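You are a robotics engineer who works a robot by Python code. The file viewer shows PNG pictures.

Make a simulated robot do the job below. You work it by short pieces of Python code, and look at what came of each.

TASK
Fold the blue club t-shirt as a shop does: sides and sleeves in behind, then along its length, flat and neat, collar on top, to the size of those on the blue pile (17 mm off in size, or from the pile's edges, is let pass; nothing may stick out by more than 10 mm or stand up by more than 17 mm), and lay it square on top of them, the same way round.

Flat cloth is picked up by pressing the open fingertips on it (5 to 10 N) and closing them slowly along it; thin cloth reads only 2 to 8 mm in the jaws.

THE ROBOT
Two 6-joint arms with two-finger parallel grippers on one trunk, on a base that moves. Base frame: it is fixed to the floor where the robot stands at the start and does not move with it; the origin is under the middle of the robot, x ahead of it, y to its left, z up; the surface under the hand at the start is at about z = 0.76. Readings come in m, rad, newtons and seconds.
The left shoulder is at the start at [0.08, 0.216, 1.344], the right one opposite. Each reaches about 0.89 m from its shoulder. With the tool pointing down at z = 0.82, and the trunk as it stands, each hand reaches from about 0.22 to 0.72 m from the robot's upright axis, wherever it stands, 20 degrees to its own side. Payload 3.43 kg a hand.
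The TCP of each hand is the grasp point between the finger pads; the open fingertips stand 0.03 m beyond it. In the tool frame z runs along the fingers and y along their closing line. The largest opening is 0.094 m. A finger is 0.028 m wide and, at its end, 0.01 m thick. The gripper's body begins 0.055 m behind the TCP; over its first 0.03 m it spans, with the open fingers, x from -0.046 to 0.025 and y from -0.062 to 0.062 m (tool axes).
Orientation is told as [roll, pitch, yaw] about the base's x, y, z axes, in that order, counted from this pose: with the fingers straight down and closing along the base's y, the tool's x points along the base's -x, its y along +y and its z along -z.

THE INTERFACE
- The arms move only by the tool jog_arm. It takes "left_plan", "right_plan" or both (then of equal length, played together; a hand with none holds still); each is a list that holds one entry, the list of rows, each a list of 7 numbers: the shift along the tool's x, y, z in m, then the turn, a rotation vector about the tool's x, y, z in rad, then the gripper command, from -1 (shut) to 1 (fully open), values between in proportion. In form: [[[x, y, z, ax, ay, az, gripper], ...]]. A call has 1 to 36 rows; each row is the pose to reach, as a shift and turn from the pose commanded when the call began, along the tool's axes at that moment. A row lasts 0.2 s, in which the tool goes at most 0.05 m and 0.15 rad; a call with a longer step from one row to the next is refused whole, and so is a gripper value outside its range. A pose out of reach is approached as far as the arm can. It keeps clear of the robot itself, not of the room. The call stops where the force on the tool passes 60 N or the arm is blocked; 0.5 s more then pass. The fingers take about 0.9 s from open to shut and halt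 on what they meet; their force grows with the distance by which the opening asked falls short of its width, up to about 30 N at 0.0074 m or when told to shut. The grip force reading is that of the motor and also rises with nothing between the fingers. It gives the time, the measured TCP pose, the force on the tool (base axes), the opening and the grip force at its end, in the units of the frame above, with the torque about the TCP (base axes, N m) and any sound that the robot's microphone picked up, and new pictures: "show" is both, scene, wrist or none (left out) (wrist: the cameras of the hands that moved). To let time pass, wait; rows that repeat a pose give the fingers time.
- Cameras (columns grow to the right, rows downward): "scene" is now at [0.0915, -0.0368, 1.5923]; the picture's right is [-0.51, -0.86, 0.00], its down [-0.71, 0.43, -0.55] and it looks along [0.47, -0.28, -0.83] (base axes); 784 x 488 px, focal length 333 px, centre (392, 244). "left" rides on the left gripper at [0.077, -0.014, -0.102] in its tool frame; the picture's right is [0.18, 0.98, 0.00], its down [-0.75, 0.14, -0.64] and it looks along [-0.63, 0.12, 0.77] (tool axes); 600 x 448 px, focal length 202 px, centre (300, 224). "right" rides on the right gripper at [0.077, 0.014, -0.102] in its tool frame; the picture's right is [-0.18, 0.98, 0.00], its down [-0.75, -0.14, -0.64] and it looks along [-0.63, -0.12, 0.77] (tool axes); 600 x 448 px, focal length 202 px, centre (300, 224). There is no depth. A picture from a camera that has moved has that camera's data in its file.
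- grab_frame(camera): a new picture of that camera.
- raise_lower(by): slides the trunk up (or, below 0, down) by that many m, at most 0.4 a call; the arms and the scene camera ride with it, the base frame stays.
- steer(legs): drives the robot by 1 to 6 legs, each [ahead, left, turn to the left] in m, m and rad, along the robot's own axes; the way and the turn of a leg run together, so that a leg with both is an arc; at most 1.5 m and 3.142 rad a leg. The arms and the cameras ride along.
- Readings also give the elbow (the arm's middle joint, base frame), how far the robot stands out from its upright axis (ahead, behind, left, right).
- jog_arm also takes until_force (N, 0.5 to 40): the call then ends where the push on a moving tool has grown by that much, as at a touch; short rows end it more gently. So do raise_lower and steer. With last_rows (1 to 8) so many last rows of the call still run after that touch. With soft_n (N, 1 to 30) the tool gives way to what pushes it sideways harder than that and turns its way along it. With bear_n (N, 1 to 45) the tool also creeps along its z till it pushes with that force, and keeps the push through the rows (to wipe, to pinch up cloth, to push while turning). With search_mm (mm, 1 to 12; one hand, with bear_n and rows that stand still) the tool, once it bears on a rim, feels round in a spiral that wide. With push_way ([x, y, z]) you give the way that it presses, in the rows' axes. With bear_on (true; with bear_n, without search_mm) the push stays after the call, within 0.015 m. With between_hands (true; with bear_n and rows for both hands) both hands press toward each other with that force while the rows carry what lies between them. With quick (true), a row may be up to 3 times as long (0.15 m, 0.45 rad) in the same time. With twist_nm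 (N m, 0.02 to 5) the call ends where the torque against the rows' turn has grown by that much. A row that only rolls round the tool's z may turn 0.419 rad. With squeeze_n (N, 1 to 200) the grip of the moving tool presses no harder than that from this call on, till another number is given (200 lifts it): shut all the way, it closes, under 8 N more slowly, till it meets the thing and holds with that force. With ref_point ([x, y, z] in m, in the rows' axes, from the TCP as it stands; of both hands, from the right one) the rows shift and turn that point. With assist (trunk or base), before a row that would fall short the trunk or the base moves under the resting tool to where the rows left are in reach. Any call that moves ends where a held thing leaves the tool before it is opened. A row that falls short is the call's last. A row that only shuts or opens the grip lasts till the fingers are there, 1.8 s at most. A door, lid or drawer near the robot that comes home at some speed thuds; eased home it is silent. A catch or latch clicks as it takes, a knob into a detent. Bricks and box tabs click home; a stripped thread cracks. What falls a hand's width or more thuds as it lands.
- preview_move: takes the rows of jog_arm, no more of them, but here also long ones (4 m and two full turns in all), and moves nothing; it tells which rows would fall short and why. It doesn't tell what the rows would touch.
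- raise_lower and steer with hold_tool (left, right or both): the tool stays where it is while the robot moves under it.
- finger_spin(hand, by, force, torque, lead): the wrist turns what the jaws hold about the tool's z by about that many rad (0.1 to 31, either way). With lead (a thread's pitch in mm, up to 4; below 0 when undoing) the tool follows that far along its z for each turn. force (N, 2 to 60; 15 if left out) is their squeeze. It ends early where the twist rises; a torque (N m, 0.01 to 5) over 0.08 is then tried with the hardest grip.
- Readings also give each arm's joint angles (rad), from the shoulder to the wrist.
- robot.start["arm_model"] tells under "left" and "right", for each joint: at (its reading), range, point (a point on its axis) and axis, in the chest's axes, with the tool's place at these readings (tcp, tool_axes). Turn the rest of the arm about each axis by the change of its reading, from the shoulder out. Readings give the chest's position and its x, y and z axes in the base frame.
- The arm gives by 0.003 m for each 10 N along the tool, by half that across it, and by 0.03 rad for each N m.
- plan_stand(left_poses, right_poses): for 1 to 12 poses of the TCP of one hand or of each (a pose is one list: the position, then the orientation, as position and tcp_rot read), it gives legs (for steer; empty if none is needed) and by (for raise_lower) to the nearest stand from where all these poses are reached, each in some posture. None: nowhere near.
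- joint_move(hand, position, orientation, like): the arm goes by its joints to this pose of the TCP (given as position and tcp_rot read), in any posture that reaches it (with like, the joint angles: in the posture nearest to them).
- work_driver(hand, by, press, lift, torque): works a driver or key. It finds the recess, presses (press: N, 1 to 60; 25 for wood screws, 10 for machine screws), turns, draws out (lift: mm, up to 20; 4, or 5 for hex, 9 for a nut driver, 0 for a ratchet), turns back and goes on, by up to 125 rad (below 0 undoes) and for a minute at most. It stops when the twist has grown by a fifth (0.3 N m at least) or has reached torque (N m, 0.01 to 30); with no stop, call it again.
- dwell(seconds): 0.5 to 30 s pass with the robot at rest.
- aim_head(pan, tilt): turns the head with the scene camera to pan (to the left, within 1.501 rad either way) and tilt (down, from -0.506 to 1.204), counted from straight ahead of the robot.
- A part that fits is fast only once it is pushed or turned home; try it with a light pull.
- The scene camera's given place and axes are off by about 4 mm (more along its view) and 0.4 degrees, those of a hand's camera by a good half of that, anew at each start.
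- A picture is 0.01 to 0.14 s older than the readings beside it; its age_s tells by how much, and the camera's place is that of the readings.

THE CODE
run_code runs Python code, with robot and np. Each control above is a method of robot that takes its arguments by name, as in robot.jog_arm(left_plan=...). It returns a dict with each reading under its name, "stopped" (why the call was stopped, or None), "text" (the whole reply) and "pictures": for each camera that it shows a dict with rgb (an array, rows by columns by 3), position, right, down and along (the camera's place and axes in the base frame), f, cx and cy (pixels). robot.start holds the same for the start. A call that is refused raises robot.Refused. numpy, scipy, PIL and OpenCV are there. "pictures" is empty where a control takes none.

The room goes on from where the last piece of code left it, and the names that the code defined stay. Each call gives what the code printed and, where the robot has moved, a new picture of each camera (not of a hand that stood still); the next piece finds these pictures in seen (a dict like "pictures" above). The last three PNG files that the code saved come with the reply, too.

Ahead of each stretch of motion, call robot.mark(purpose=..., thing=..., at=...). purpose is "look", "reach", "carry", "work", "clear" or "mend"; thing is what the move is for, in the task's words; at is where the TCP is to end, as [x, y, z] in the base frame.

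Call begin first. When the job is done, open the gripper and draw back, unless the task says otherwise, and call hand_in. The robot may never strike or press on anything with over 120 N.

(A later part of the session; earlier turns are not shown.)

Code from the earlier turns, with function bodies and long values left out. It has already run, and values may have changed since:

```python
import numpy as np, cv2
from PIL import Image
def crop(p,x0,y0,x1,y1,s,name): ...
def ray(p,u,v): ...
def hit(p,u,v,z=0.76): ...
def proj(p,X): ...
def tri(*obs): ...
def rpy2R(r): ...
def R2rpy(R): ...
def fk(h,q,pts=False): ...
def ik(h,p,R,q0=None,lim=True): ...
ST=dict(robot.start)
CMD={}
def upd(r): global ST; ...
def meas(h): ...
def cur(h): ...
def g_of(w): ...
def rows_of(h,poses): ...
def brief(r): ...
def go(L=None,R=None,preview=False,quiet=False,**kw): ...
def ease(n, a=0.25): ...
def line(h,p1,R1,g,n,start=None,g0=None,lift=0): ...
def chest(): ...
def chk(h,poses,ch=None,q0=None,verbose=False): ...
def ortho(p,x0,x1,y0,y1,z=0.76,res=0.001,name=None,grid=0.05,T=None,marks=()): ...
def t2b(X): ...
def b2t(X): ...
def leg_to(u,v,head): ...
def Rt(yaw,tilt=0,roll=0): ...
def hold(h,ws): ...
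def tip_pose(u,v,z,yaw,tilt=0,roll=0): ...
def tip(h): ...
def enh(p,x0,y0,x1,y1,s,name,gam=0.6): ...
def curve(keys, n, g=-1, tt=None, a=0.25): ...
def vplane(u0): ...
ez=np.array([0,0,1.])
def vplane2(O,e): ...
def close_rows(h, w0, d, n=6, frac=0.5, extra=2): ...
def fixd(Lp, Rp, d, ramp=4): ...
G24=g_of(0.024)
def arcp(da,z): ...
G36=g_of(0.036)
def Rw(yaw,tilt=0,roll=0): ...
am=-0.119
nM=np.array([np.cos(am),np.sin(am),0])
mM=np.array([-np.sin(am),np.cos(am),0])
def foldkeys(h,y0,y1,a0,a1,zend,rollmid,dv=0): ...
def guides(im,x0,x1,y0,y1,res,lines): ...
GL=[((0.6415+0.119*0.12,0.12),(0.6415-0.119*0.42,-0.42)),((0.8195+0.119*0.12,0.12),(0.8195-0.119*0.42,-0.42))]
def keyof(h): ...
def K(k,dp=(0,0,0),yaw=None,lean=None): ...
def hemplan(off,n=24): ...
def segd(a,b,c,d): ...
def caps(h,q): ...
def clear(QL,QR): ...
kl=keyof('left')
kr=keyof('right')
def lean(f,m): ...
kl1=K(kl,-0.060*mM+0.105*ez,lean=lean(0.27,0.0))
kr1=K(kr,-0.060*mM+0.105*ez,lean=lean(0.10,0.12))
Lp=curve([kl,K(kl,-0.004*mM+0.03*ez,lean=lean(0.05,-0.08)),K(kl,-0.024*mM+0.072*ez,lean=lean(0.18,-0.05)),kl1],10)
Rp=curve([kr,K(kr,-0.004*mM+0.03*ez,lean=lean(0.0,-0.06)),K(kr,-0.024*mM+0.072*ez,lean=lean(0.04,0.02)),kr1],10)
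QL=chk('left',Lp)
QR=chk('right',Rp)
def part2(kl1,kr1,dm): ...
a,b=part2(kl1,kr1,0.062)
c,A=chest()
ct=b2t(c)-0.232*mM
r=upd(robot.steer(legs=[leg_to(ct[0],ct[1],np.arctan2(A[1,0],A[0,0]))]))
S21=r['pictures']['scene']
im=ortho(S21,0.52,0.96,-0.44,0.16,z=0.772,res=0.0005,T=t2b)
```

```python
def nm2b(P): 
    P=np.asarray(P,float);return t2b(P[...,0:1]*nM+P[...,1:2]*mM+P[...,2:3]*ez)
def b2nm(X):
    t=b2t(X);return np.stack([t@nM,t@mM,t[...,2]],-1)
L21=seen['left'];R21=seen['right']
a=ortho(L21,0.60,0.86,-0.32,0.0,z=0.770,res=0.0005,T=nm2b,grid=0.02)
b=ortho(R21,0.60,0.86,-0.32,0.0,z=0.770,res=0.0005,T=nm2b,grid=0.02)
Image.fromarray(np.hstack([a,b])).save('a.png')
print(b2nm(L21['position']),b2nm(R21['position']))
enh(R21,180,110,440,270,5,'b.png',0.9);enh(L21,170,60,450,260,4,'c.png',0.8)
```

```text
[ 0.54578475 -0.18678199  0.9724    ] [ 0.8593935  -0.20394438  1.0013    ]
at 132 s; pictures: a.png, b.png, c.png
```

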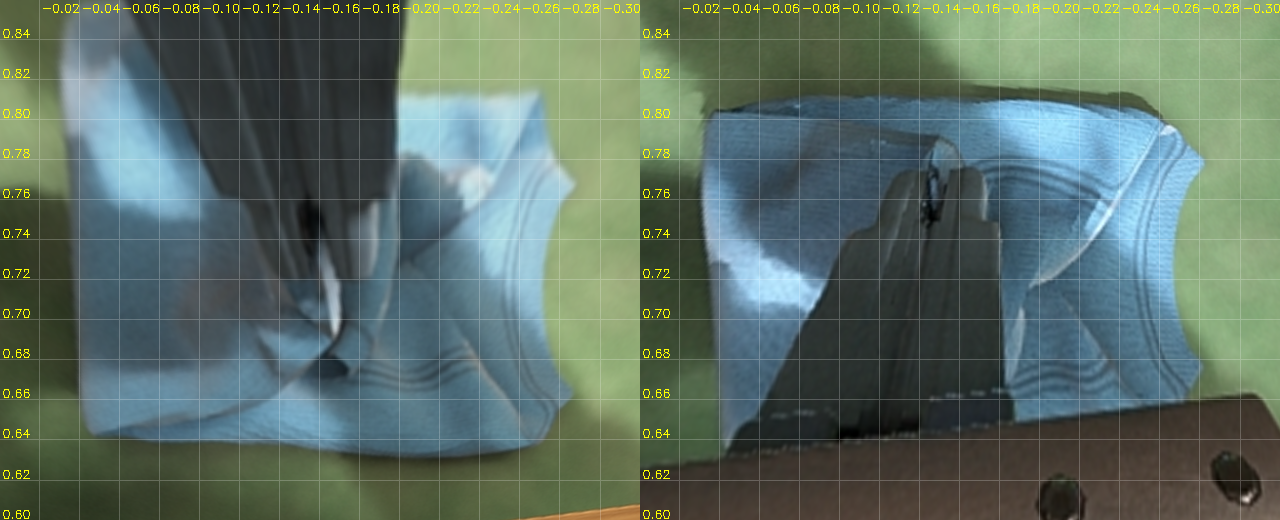

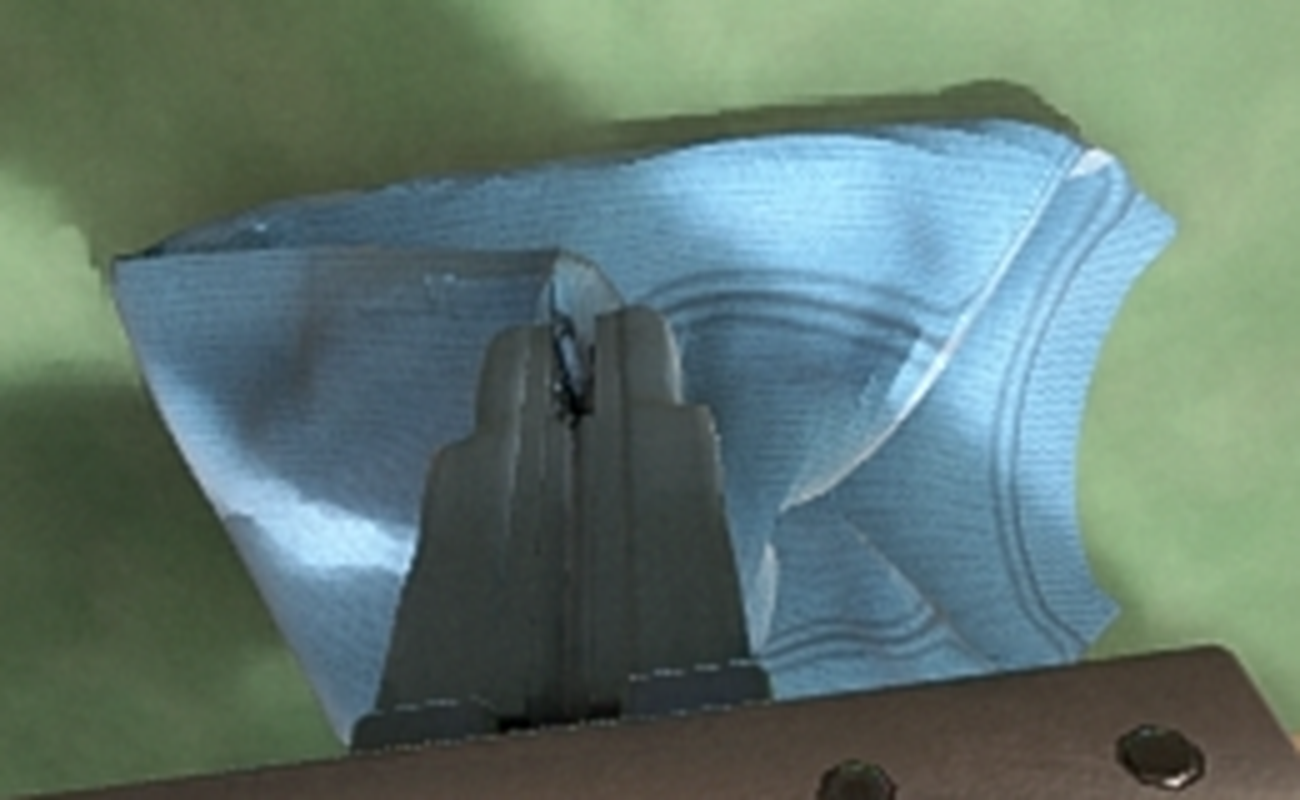

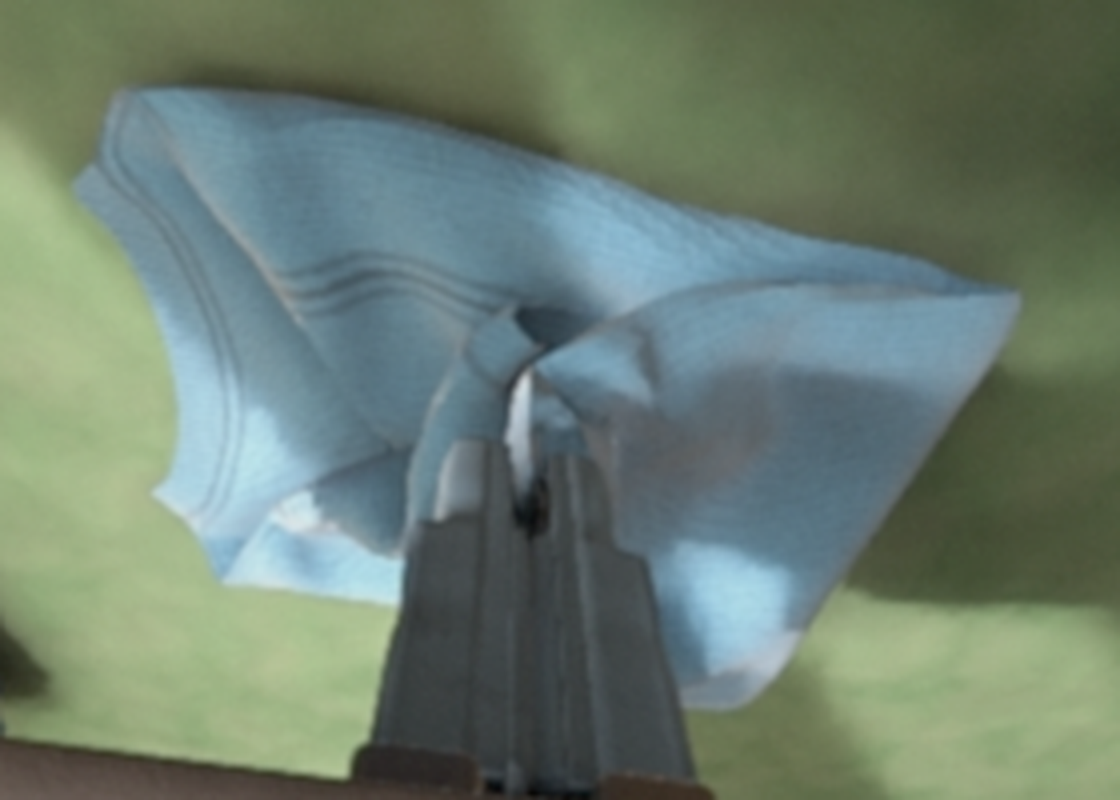

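```python
kl=keyof('left');kr=keyof('right');kr[3]=kr[3]%(2*np.pi)
dl=kl[:3]@mM+0.233;dr=kr[:3]@mM+0.233
Lp=curve([kl,K(kl,-0.6*dl*mM-0.03*ez,lean=lean(0.2,0.06)),K(kl,-dl*mM-0.076*ez,lean=lean(0.06,0.14))],10)
Rp=curve([kr,K(kr,-0.6*dr*mM-0.03*ez-0.001*nM,lean=lean(0.06,0.32)),K(kr,-dr*mM-0.075*ez-0.002*nM,lean=lean(0.0,0.5))],10)
clear(chk('left',Lp),chk('right',Rp))
r=go(Lp,Rp,show='both')
L22=r['pictures']['left'];R22=r['pictures']['right'];S22=r['pictures']['scene']
a=ortho(L22,0.60,0.86,-0.32,0.0,z=0.775,res=0.0005,T=nm2b,grid=0.02)
b=ortho(R22,0.60,0.86,-0.32,0.0,z=0.775,res=0.0005,T=nm2b,grid=0.02)
Image.fromarray(np.hstack([a,b])).save('a.png')
print(b2nm(L22['position']),b2nm(R22['position']))
ortho(S22,0.60,0.86,-0.32,0.0,z=0.775,res=0.0004,T=nm2b,grid=0.02,name='b.png')
```

```text
left worst 0.0 max dq 0.06 step 0.014 0.038 q end [-0.65  0.05  1.87 -0.16 -1.94  0.46]
right worst 0.0 max dq 0.06 step 0.013 0.052 q end [-0.25  0.27  1.51  0.46 -1.58 -2.72]
clearance [0.038, 0.04, 0.043, 0.046, 0.05, 0.048, 0.047, 0.044, 0.043, 0.042] ('body', 'fore')
t 134.2 stopped: None
left [0.5486, -0.4251, 0.8187] [0.14, -0.059, -0.323] F [-0.3, 0.4, -0.1] gap 0.0046 gf 14.8
right [0.6801, -0.479, 0.8161] [-0.503, 0.005, 2.827] F [2.7, 2.3, 0.7] gap 0.0042 gf 14.7
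left joints allow a turn about the tool's z of: [3.316, -2.443] | right joints allow a turn about the tool's z of: [5.585, -0.175] | robot x, y, heading: [0.1595, -0.3694, -0.19] | chest position: [0.1639, -0.3731, 1.3059]
[ 0.57035704 -0.26459595  0.9134    ] [ 0.87022627 -0.30920074  0.8993    ]
at 134 s; pictures: scene, right, left, a.png, b.png
```

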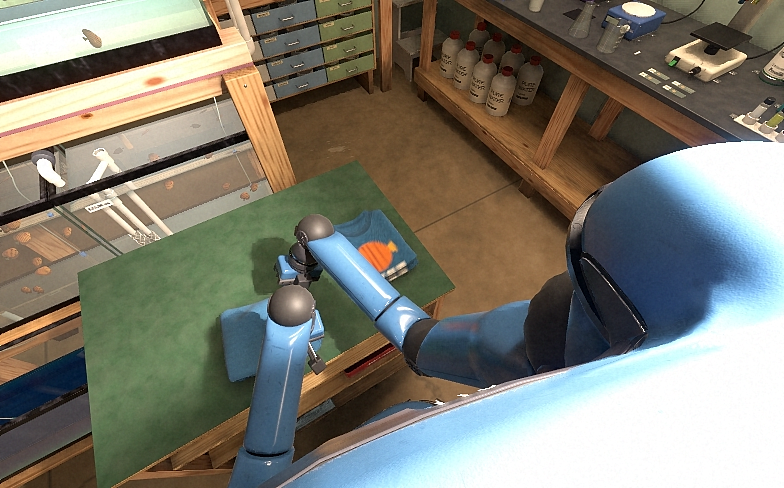

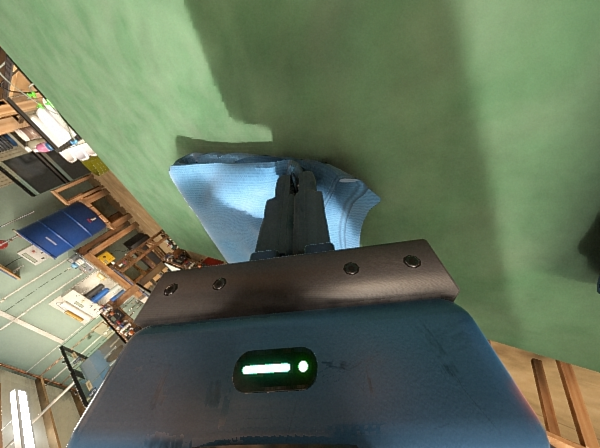

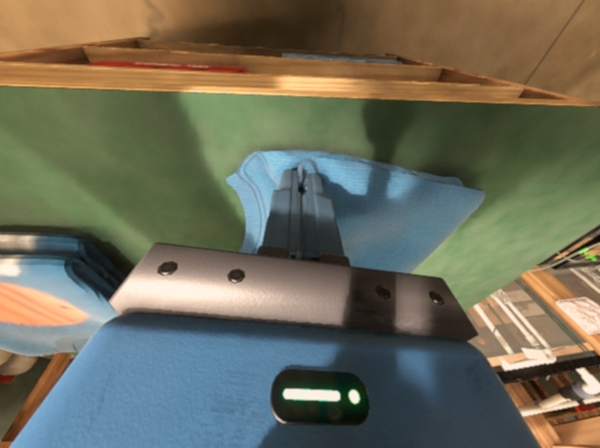

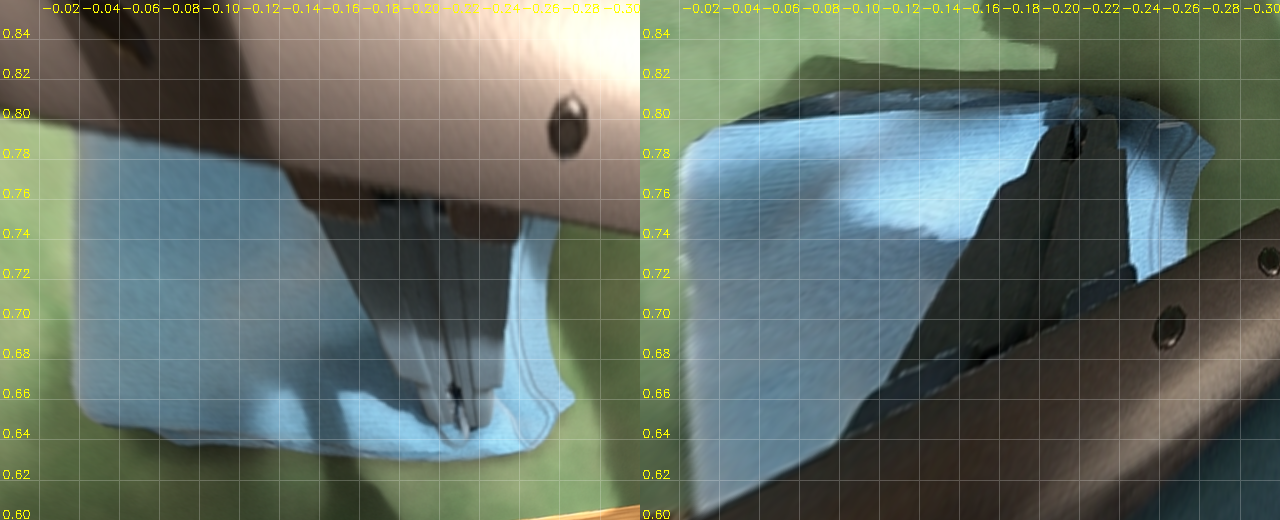

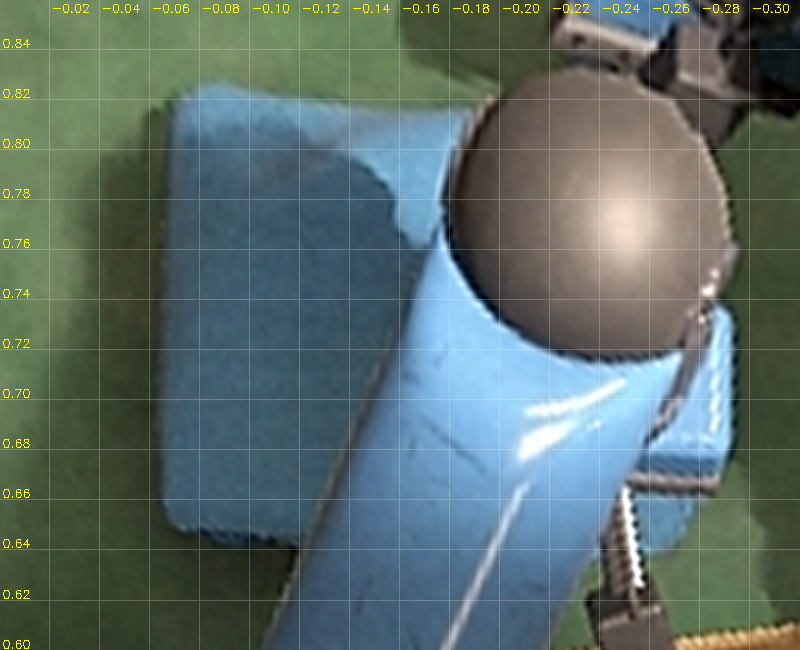

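```python
kl=keyof('left');kr=keyof('right');kr[3]=kr[3]%(2*np.pi);print(np.round(kl,3),np.round(kr,3))
Lp=[(*tip_pose(*K(kl,-0.001*mM)),G24),(*tip_pose(*K(kl,-0.005*mM)),G24),(*tip_pose(*K(kl,-0.011*mM)),G24)]
Rp=[(*tip_pose(*K(kr,-0.001*mM+0.002*ez)),G24),(*tip_pose(*K(kr,-0.005*mM+0.004*ez,lean=lean(0,0.46))),G24),(*tip_pose(*K(kr,-0.011*mM+0.004*ez,lean=lean(0,0.40))),G24)]
Lp+=curve([K(kl,-0.011*mM),K(kl,-0.036*mM-0.001*ez,lean=lean(0.06,0.08)),K(kl,-0.045*mM+0.02*ez,lean=lean(0.14,0.04)),K(kl,-0.02*mM+0.055*ez,lean=lean(0.25,0))],9,g=G24)
Rp+=curve([K(kr,-0.011*mM+0.004*ez,lean=lean(0,0.40)),K(kr,-0.036*mM+0.001*ez,lean=lean(0,0.3)),K(kr,-0.045*mM+0.02*ez,lean=lean(0.02,0.25)),K(kr,-0.02*mM+0.055*ez,lean=lean(0.05,0.2))],9,g=G24)
clear(chk('left',Lp),chk('right',Rp))
robot.mark(purpose="clear",thing="hem of the blue club t-shirt",at=[*map(float,Rp[-1][0])])
r=go(Lp,Rp,show='both')
L23=r['pictures']['left'];R23=r['pictures']['right'];S23=r['pictures']['scene']
a=ortho(L23,0.60,0.86,-0.32,0.0,z=0.775,res=0.0005,T=nm2b,grid=0.02)
b=ortho(R23,0.60,0.86,-0.32,0.0,z=0.775,res=0.0005,T=nm2b,grid=0.02)
Image.fromarray(np.hstack([a,b])).save('a.png')
print(b2nm(L23['position']),b2nm(R23['position']))
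enh(R23,130,110,410,280,4,'b.png',0.8);enh(L23,220,60,500,260,4,'c.png',0.8)
```

```text
[ 0.622 -0.308  0.789 -0.126  0.076  0.131] [ 0.761 -0.325  0.79   3.021  0.066  0.499]
left worst 0.0 max dq 0.06 step 0.013 0.046 q end [-0.68 -0.02  2.12 -0.14 -1.89  0.5 ]
right worst 0.0 max dq 0.06 step 0.014 0.06 q end [-0.35  0.33  1.67  0.16 -1.86 -2.61]
clearance [0.042, 0.041, 0.03, 0.028, 0.023, 0.022, 0.026, 0.031, 0.033, 0.032, 0.031, 0.031] ('wrist', 'fore')
t 137.7 stopped: None
left [0.5388, -0.4374, 0.8731] [0.005, -0.251, -0.318] F [0.4, 0.1, -0.6] gap 0.0236 gf 0.1
right [0.6757, -0.4899, 0.8739] [-0.203, 0.051, 2.819] F [2.1, 1.3, 1.4] gap 0.0239 gf 0.0
left joints allow a turn about the tool's z of: [3.491, -0.873] | right joints allow a turn about the tool's z of: [5.585, -0.349] | robot x, y, heading: [0.1595, -0.3694, -0.19] | chest position: [0.1638, -0.373, 1.3059]
[ 0.54773087 -0.26611466  0.9531    ] [ 0.86451971 -0.2944398   0.9749    ]
at 138 s; pictures: scene, right, left, a.png, b.png, c.png
```

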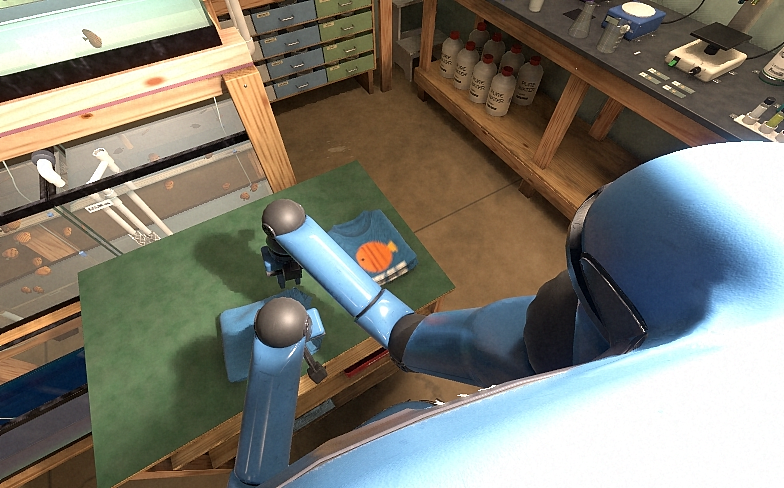

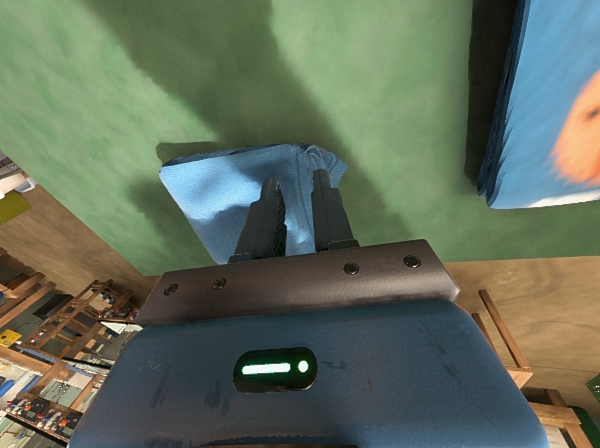

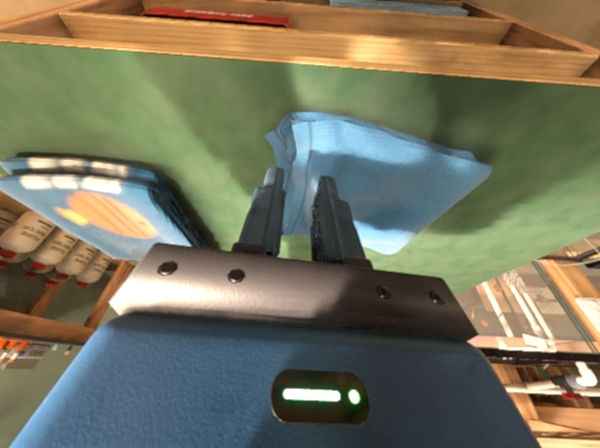

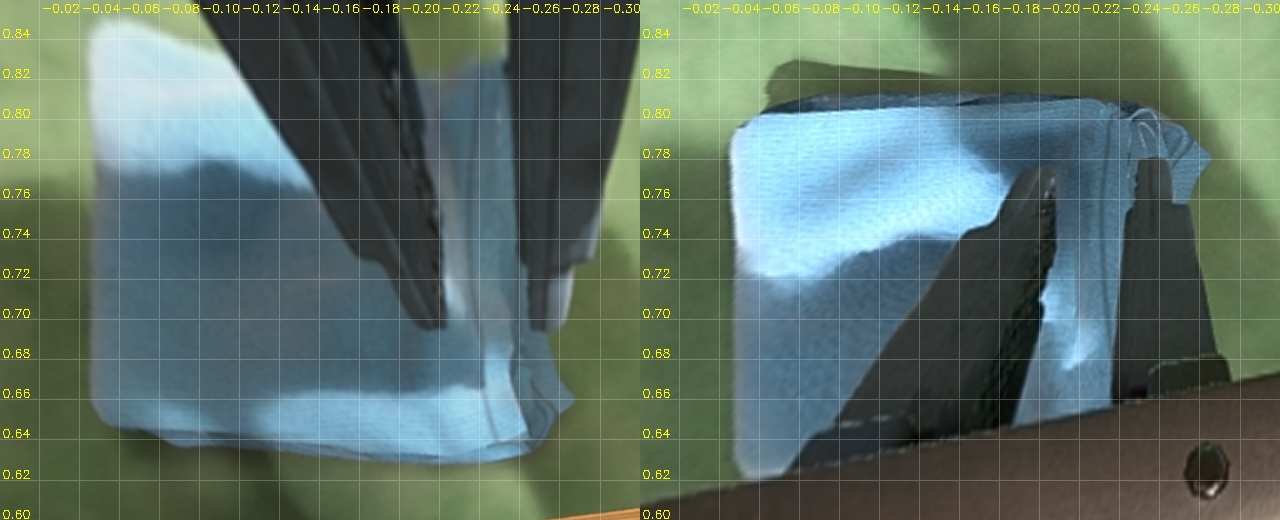

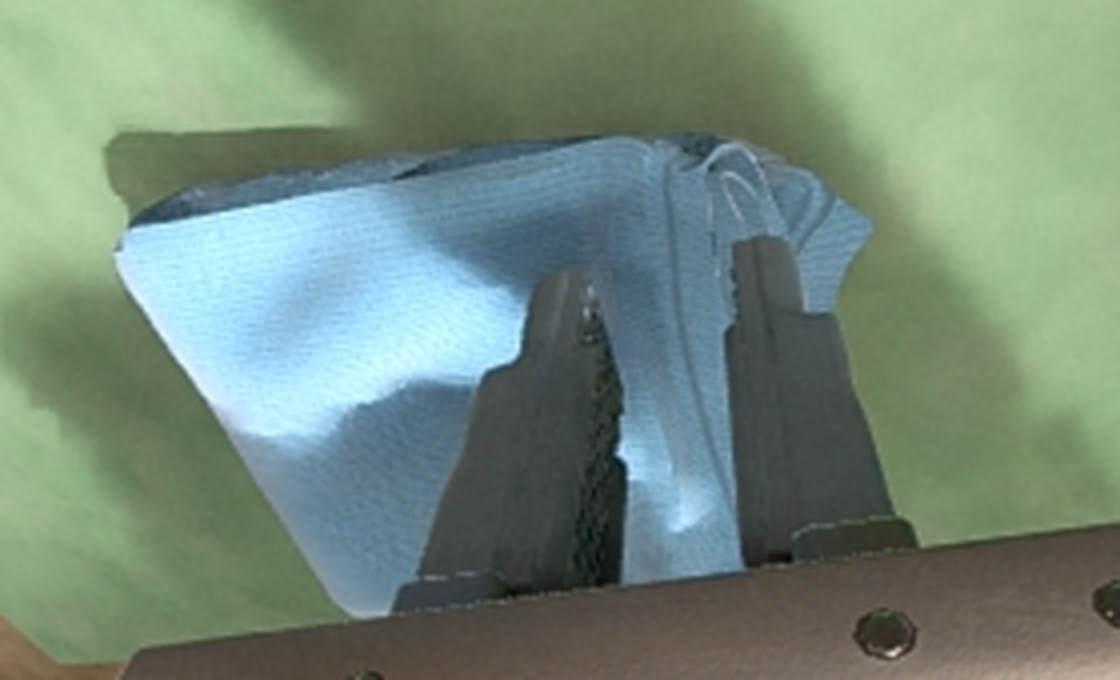

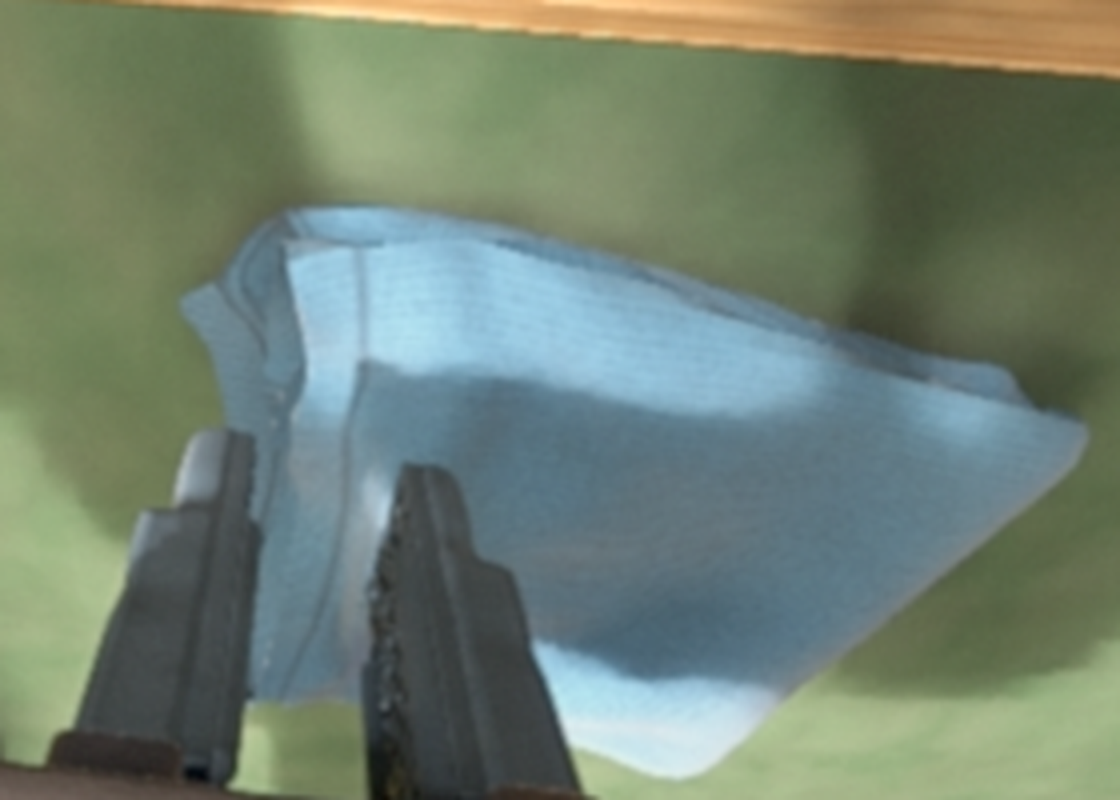

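```python
def nmk(n,m,z,yaw,f=0,mm=0): return np.array([*(n*nM+m*mM)[:2],z,yaw,*lean(f,mm)])
kl=keyof('left');kr=keyof('right');kr[3]=kr[3]%(2*np.pi)
G25=g_of(0.026)
def pats(k0,spots,zup,g,nfirst=7,nhop=7):
    out=[];k=k0
    for i,s in enumerate(spots):
        up=K(s,(zup-s[2])*ez)
        if i==0: out+=curve([k,up,s],nfirst,g=g)
        else:
            a=K(k,(zup-0.006-k[2])*ez);b=K(s,(zup-0.006-s[2])*ez);mid=(a+b)/2;mid[2]=zup+0.004
            out+=curve([k,a,mid,b,s],nhop+2,g=g)
        out+=[out[-1]]*2;k=s
    return out
SL=[nmk(0.649,-0.228,0.768,am,0.22),nmk(0.650,-0.160,0.7675,am,0.12),nmk(0.654,-0.094,0.767,am,0.04)]
SR=[nmk(0.796,-0.234,0.766,am+np.pi,0),nmk(0.799,-0.164,0.7665,am+np.pi,0),nmk(0.800,-0.094,0.7665,am+np.pi,0)]
Lp=pats(kl,SL,0.808,G25);Rp=pats(kr,SR,0.808,G25)
print(len(Lp));clear(chk('left',Lp),chk('right',Rp));pv=go(Lp,Rp,preview=True)
```

```text
31
left worst 0.0 max dq 0.07 step 0.021 0.03 q end [-0.16 -0.08  1.96 -0.   -1.84  0.04]
right worst 0.0 max dq 0.14 step 0.023 0.081 q end [-0.65  0.79  0.66 -0.   -1.45 -2.37]
clearance [0.033, 0.037, 0.032, 0.028, 0.027, 0.027, 0.027, 0.027, 0.027, 0.027, 0.028, 0.029, 0.03, 0.029, 0.028, 0.028, 0.028, 0.028, 0.028, 0.028, 0.028, 0.028, 0.029, 0.027, 0.024, 0.022, 0.022, 0.024, 0.025, 0.025, 0.025] ('wrist', 'fore')
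every row is in reach
at 138 s; pictures: scene
```

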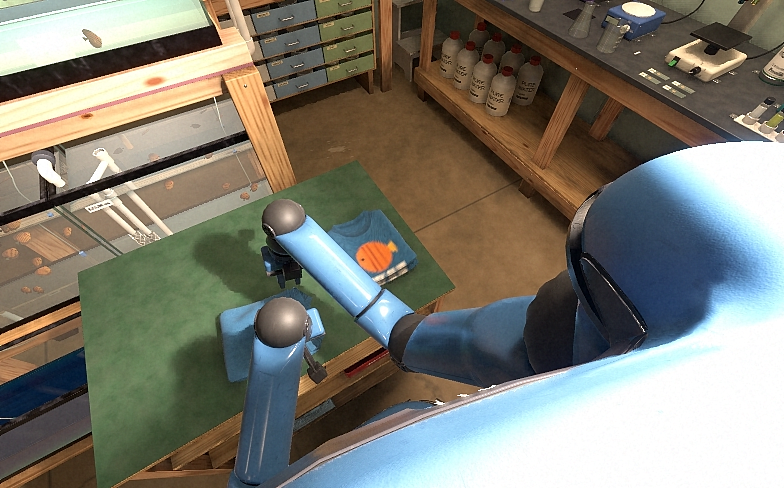

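```python
robot.mark(purpose="work",thing="side folds of the blue club t-shirt",at=[*map(float,Rp[-1][0])])
for i,(a,b) in enumerate(((0,9),(9,20),(20,31))):
    r=go(Lp[a:b],Rp[a:b],show='wrist',quiet=True)
    print(r['stopped'],np.round(b2nm(t2b(tip('left'))),4),ST['left_ft_force'],np.round(b2nm(t2b(tip('right'))),4),ST['right_ft_force'])
    Image.fromarray(np.hstack([r['pictures']['left']['rgb'][70:290,100:550],r['pictures']['right']['rgb'][70:290,80:530]])).resize((1800,440),Image.LANCZOS).save('abc'[i]+'.png')
    if r['stopped'] or max(ST['left_ft_force'][2],ST['right_ft_force'][2])>25: break
```

```text
None [ 0.6485 -0.2268  0.7695] [0.3, 2.3, 3.9] [ 0.7967 -0.2335  0.7685] [0.4, -0.3, 5.3]
None [ 0.65   -0.1585  0.7691] [0.5, 1.1, 6.5] [ 0.8    -0.1633  0.769 ] [-1.0, -0.6, 6.5]
None [ 0.6541 -0.0931  0.7694] [1.3, 1.4, 7.7] [ 0.8005 -0.0935  0.7697] [1.9, -0.8, 5.0]
at 145 s; pictures: scene, right, left, a.png, b.png, c.png
```

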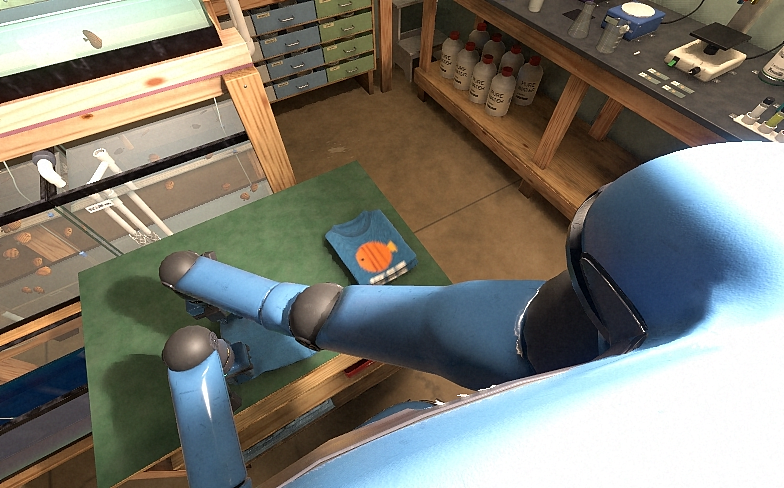

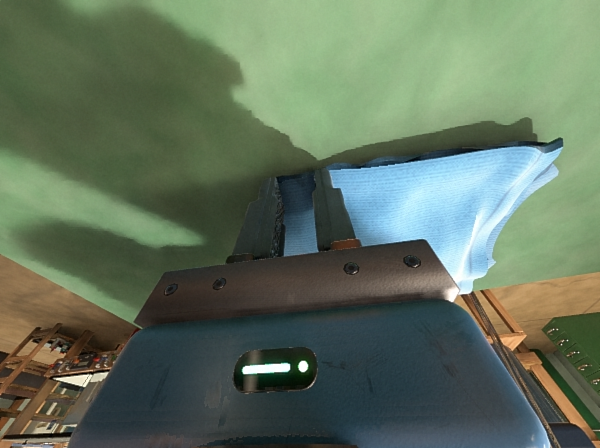

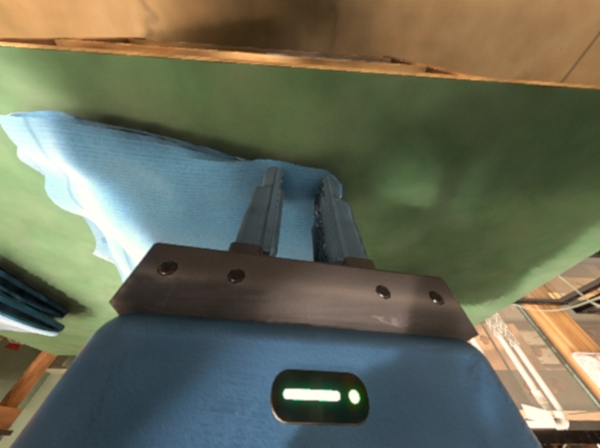

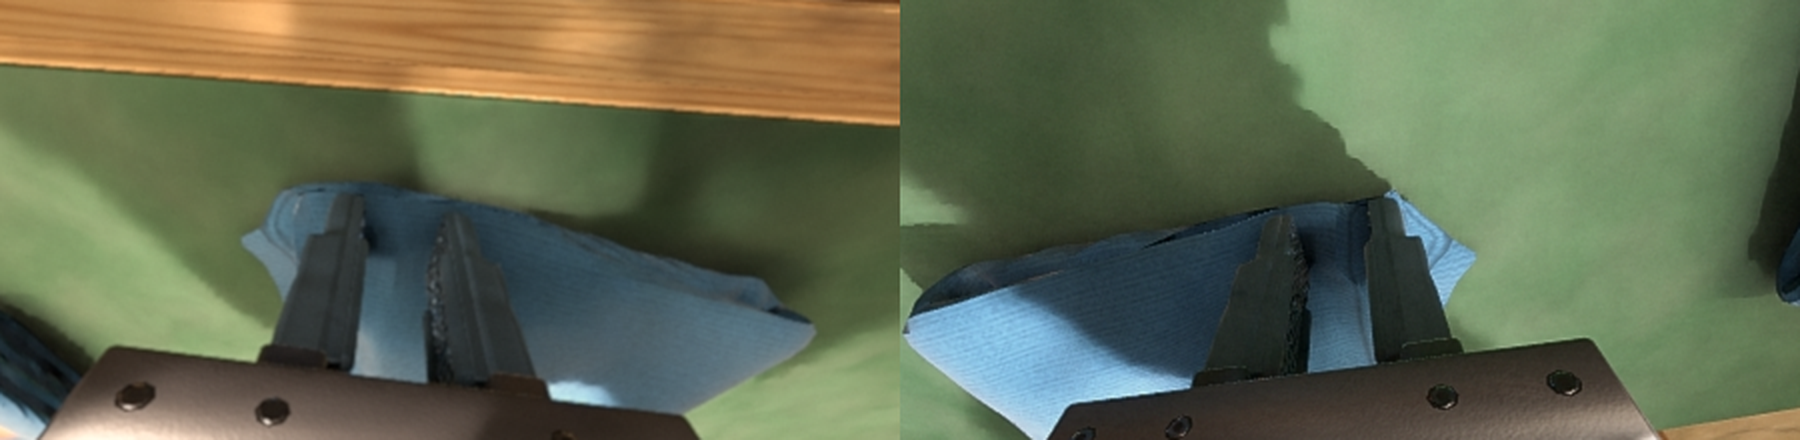

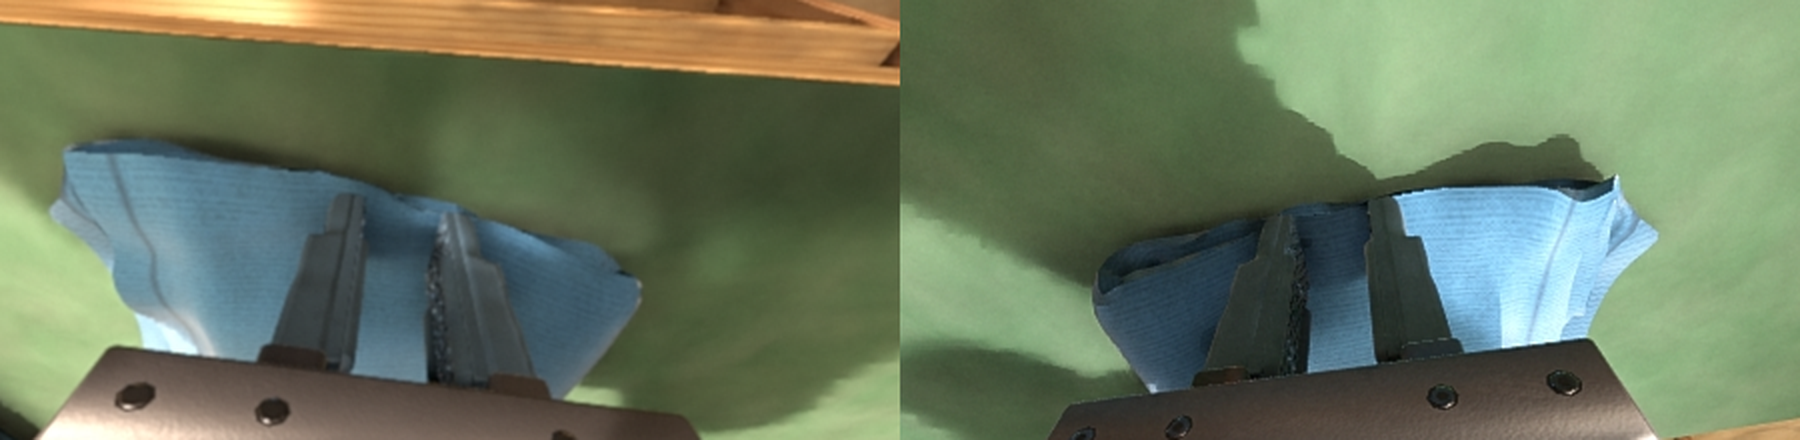

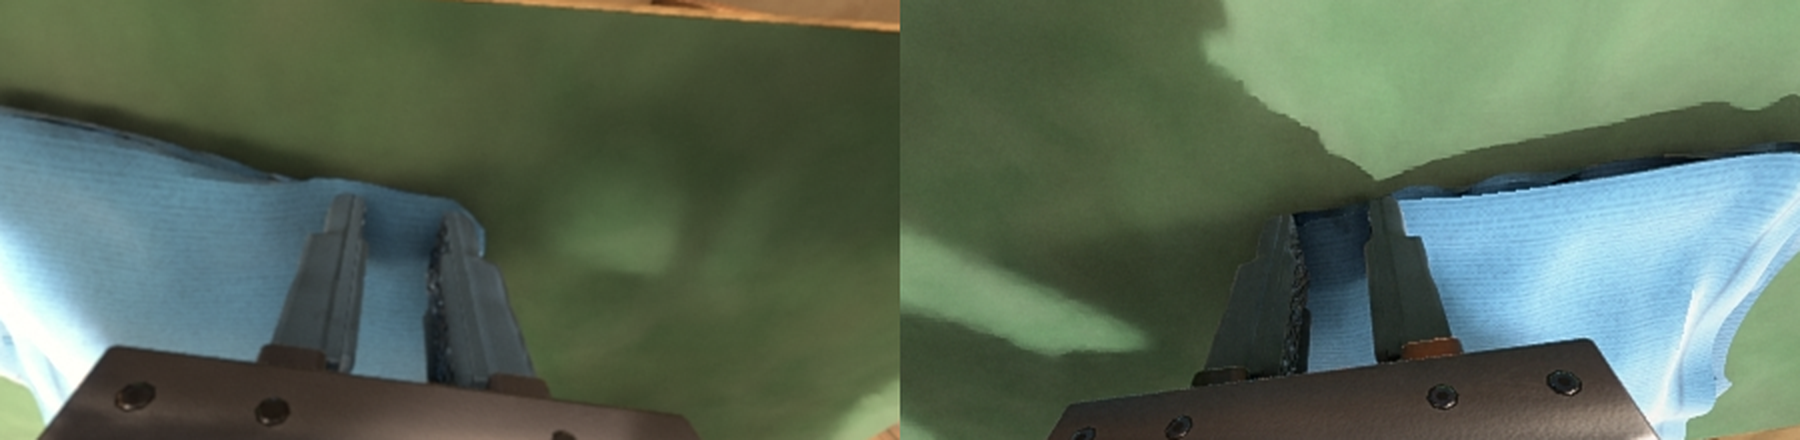

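```python
kl=keyof('left');kr=keyof('right');kr[3]=kr[3]%(2*np.pi)
Lp=curve([kl,K(kl,0.025*ez,lean=lean(0.08,0)),K(kl,0.06*ez-0.02*nM,lean=lean(0.2,-0.05))],6,g=[G25,G25,G36])
Rp=curve([kr,K(kr,0.025*ez),K(kr,0.06*ez-0.02*nM,lean=lean(0.0,-0.05))],6,g=[G25,G25,G36])
clear(chk('left',Lp),chk('right',Rp))
robot.mark(purpose="reach",thing="folded blue club t-shirt",at=[*map(float,tip_pose(*nmk(0.79,-0.072,0.765,am+np.pi))[0])])
r=go(Lp,Rp,show='both')
L24=r['pictures']['left'];R24=r['pictures']['right'];S24=r['pictures']['scene']
a=ortho(L24,0.60,0.86,-0.32,0.0,z=0.775,res=0.0005,T=nm2b,grid=0.02)
b=ortho(R24,0.60,0.86,-0.32,0.0,z=0.775,res=0.0005,T=nm2b,grid=0.02)
Image.fromarray(np.hstack([a,b])).save('a.png')
print(b2nm(L24['position']),b2nm(R24['position']))
enh(R24,230,70,560,290,4,'b.png',0.8);enh(L24,60,60,390,280,4,'c.png',0.8)
```

```text
left worst 0.0 max dq 0.07 step 0.015 0.046 q end [-0.12 -0.19  2.25  0.05 -1.86  0.02]
right worst 0.0 max dq 0.07 step 0.014 0.022 q end [-0.69  0.73  0.96 -0.03 -1.73 -2.34]
clearance [0.027, 0.03, 0.034, 0.04, 0.049, 0.053] ('wrist', 'fore')
t 146.6 stopped: None
left [0.5695, -0.279, 0.8591] [-0.045, -0.199, -0.309] F [-0.8, 0.9, 0.4] gap 0.0346 gf 0.1
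right [0.7147, -0.3271, 0.8596] [0.052, -0.002, 2.833] F [2.0, -0.9, 1.7] gap 0.0372 gf 0.0
left joints allow a turn about the tool's z of: [2.967, -2.967] | right joints allow a turn about the tool's z of: [5.236, -0.524] | robot x, y, heading: [0.1595, -0.3694, -0.19] | chest position: [0.1637, -0.3729, 1.3059]
[ 0.53257494 -0.10152062  0.9448    ] [ 0.85742689 -0.1007668   0.9623    ]
at 147 s; pictures: scene, right, left, a.png, b.png, c.png
```

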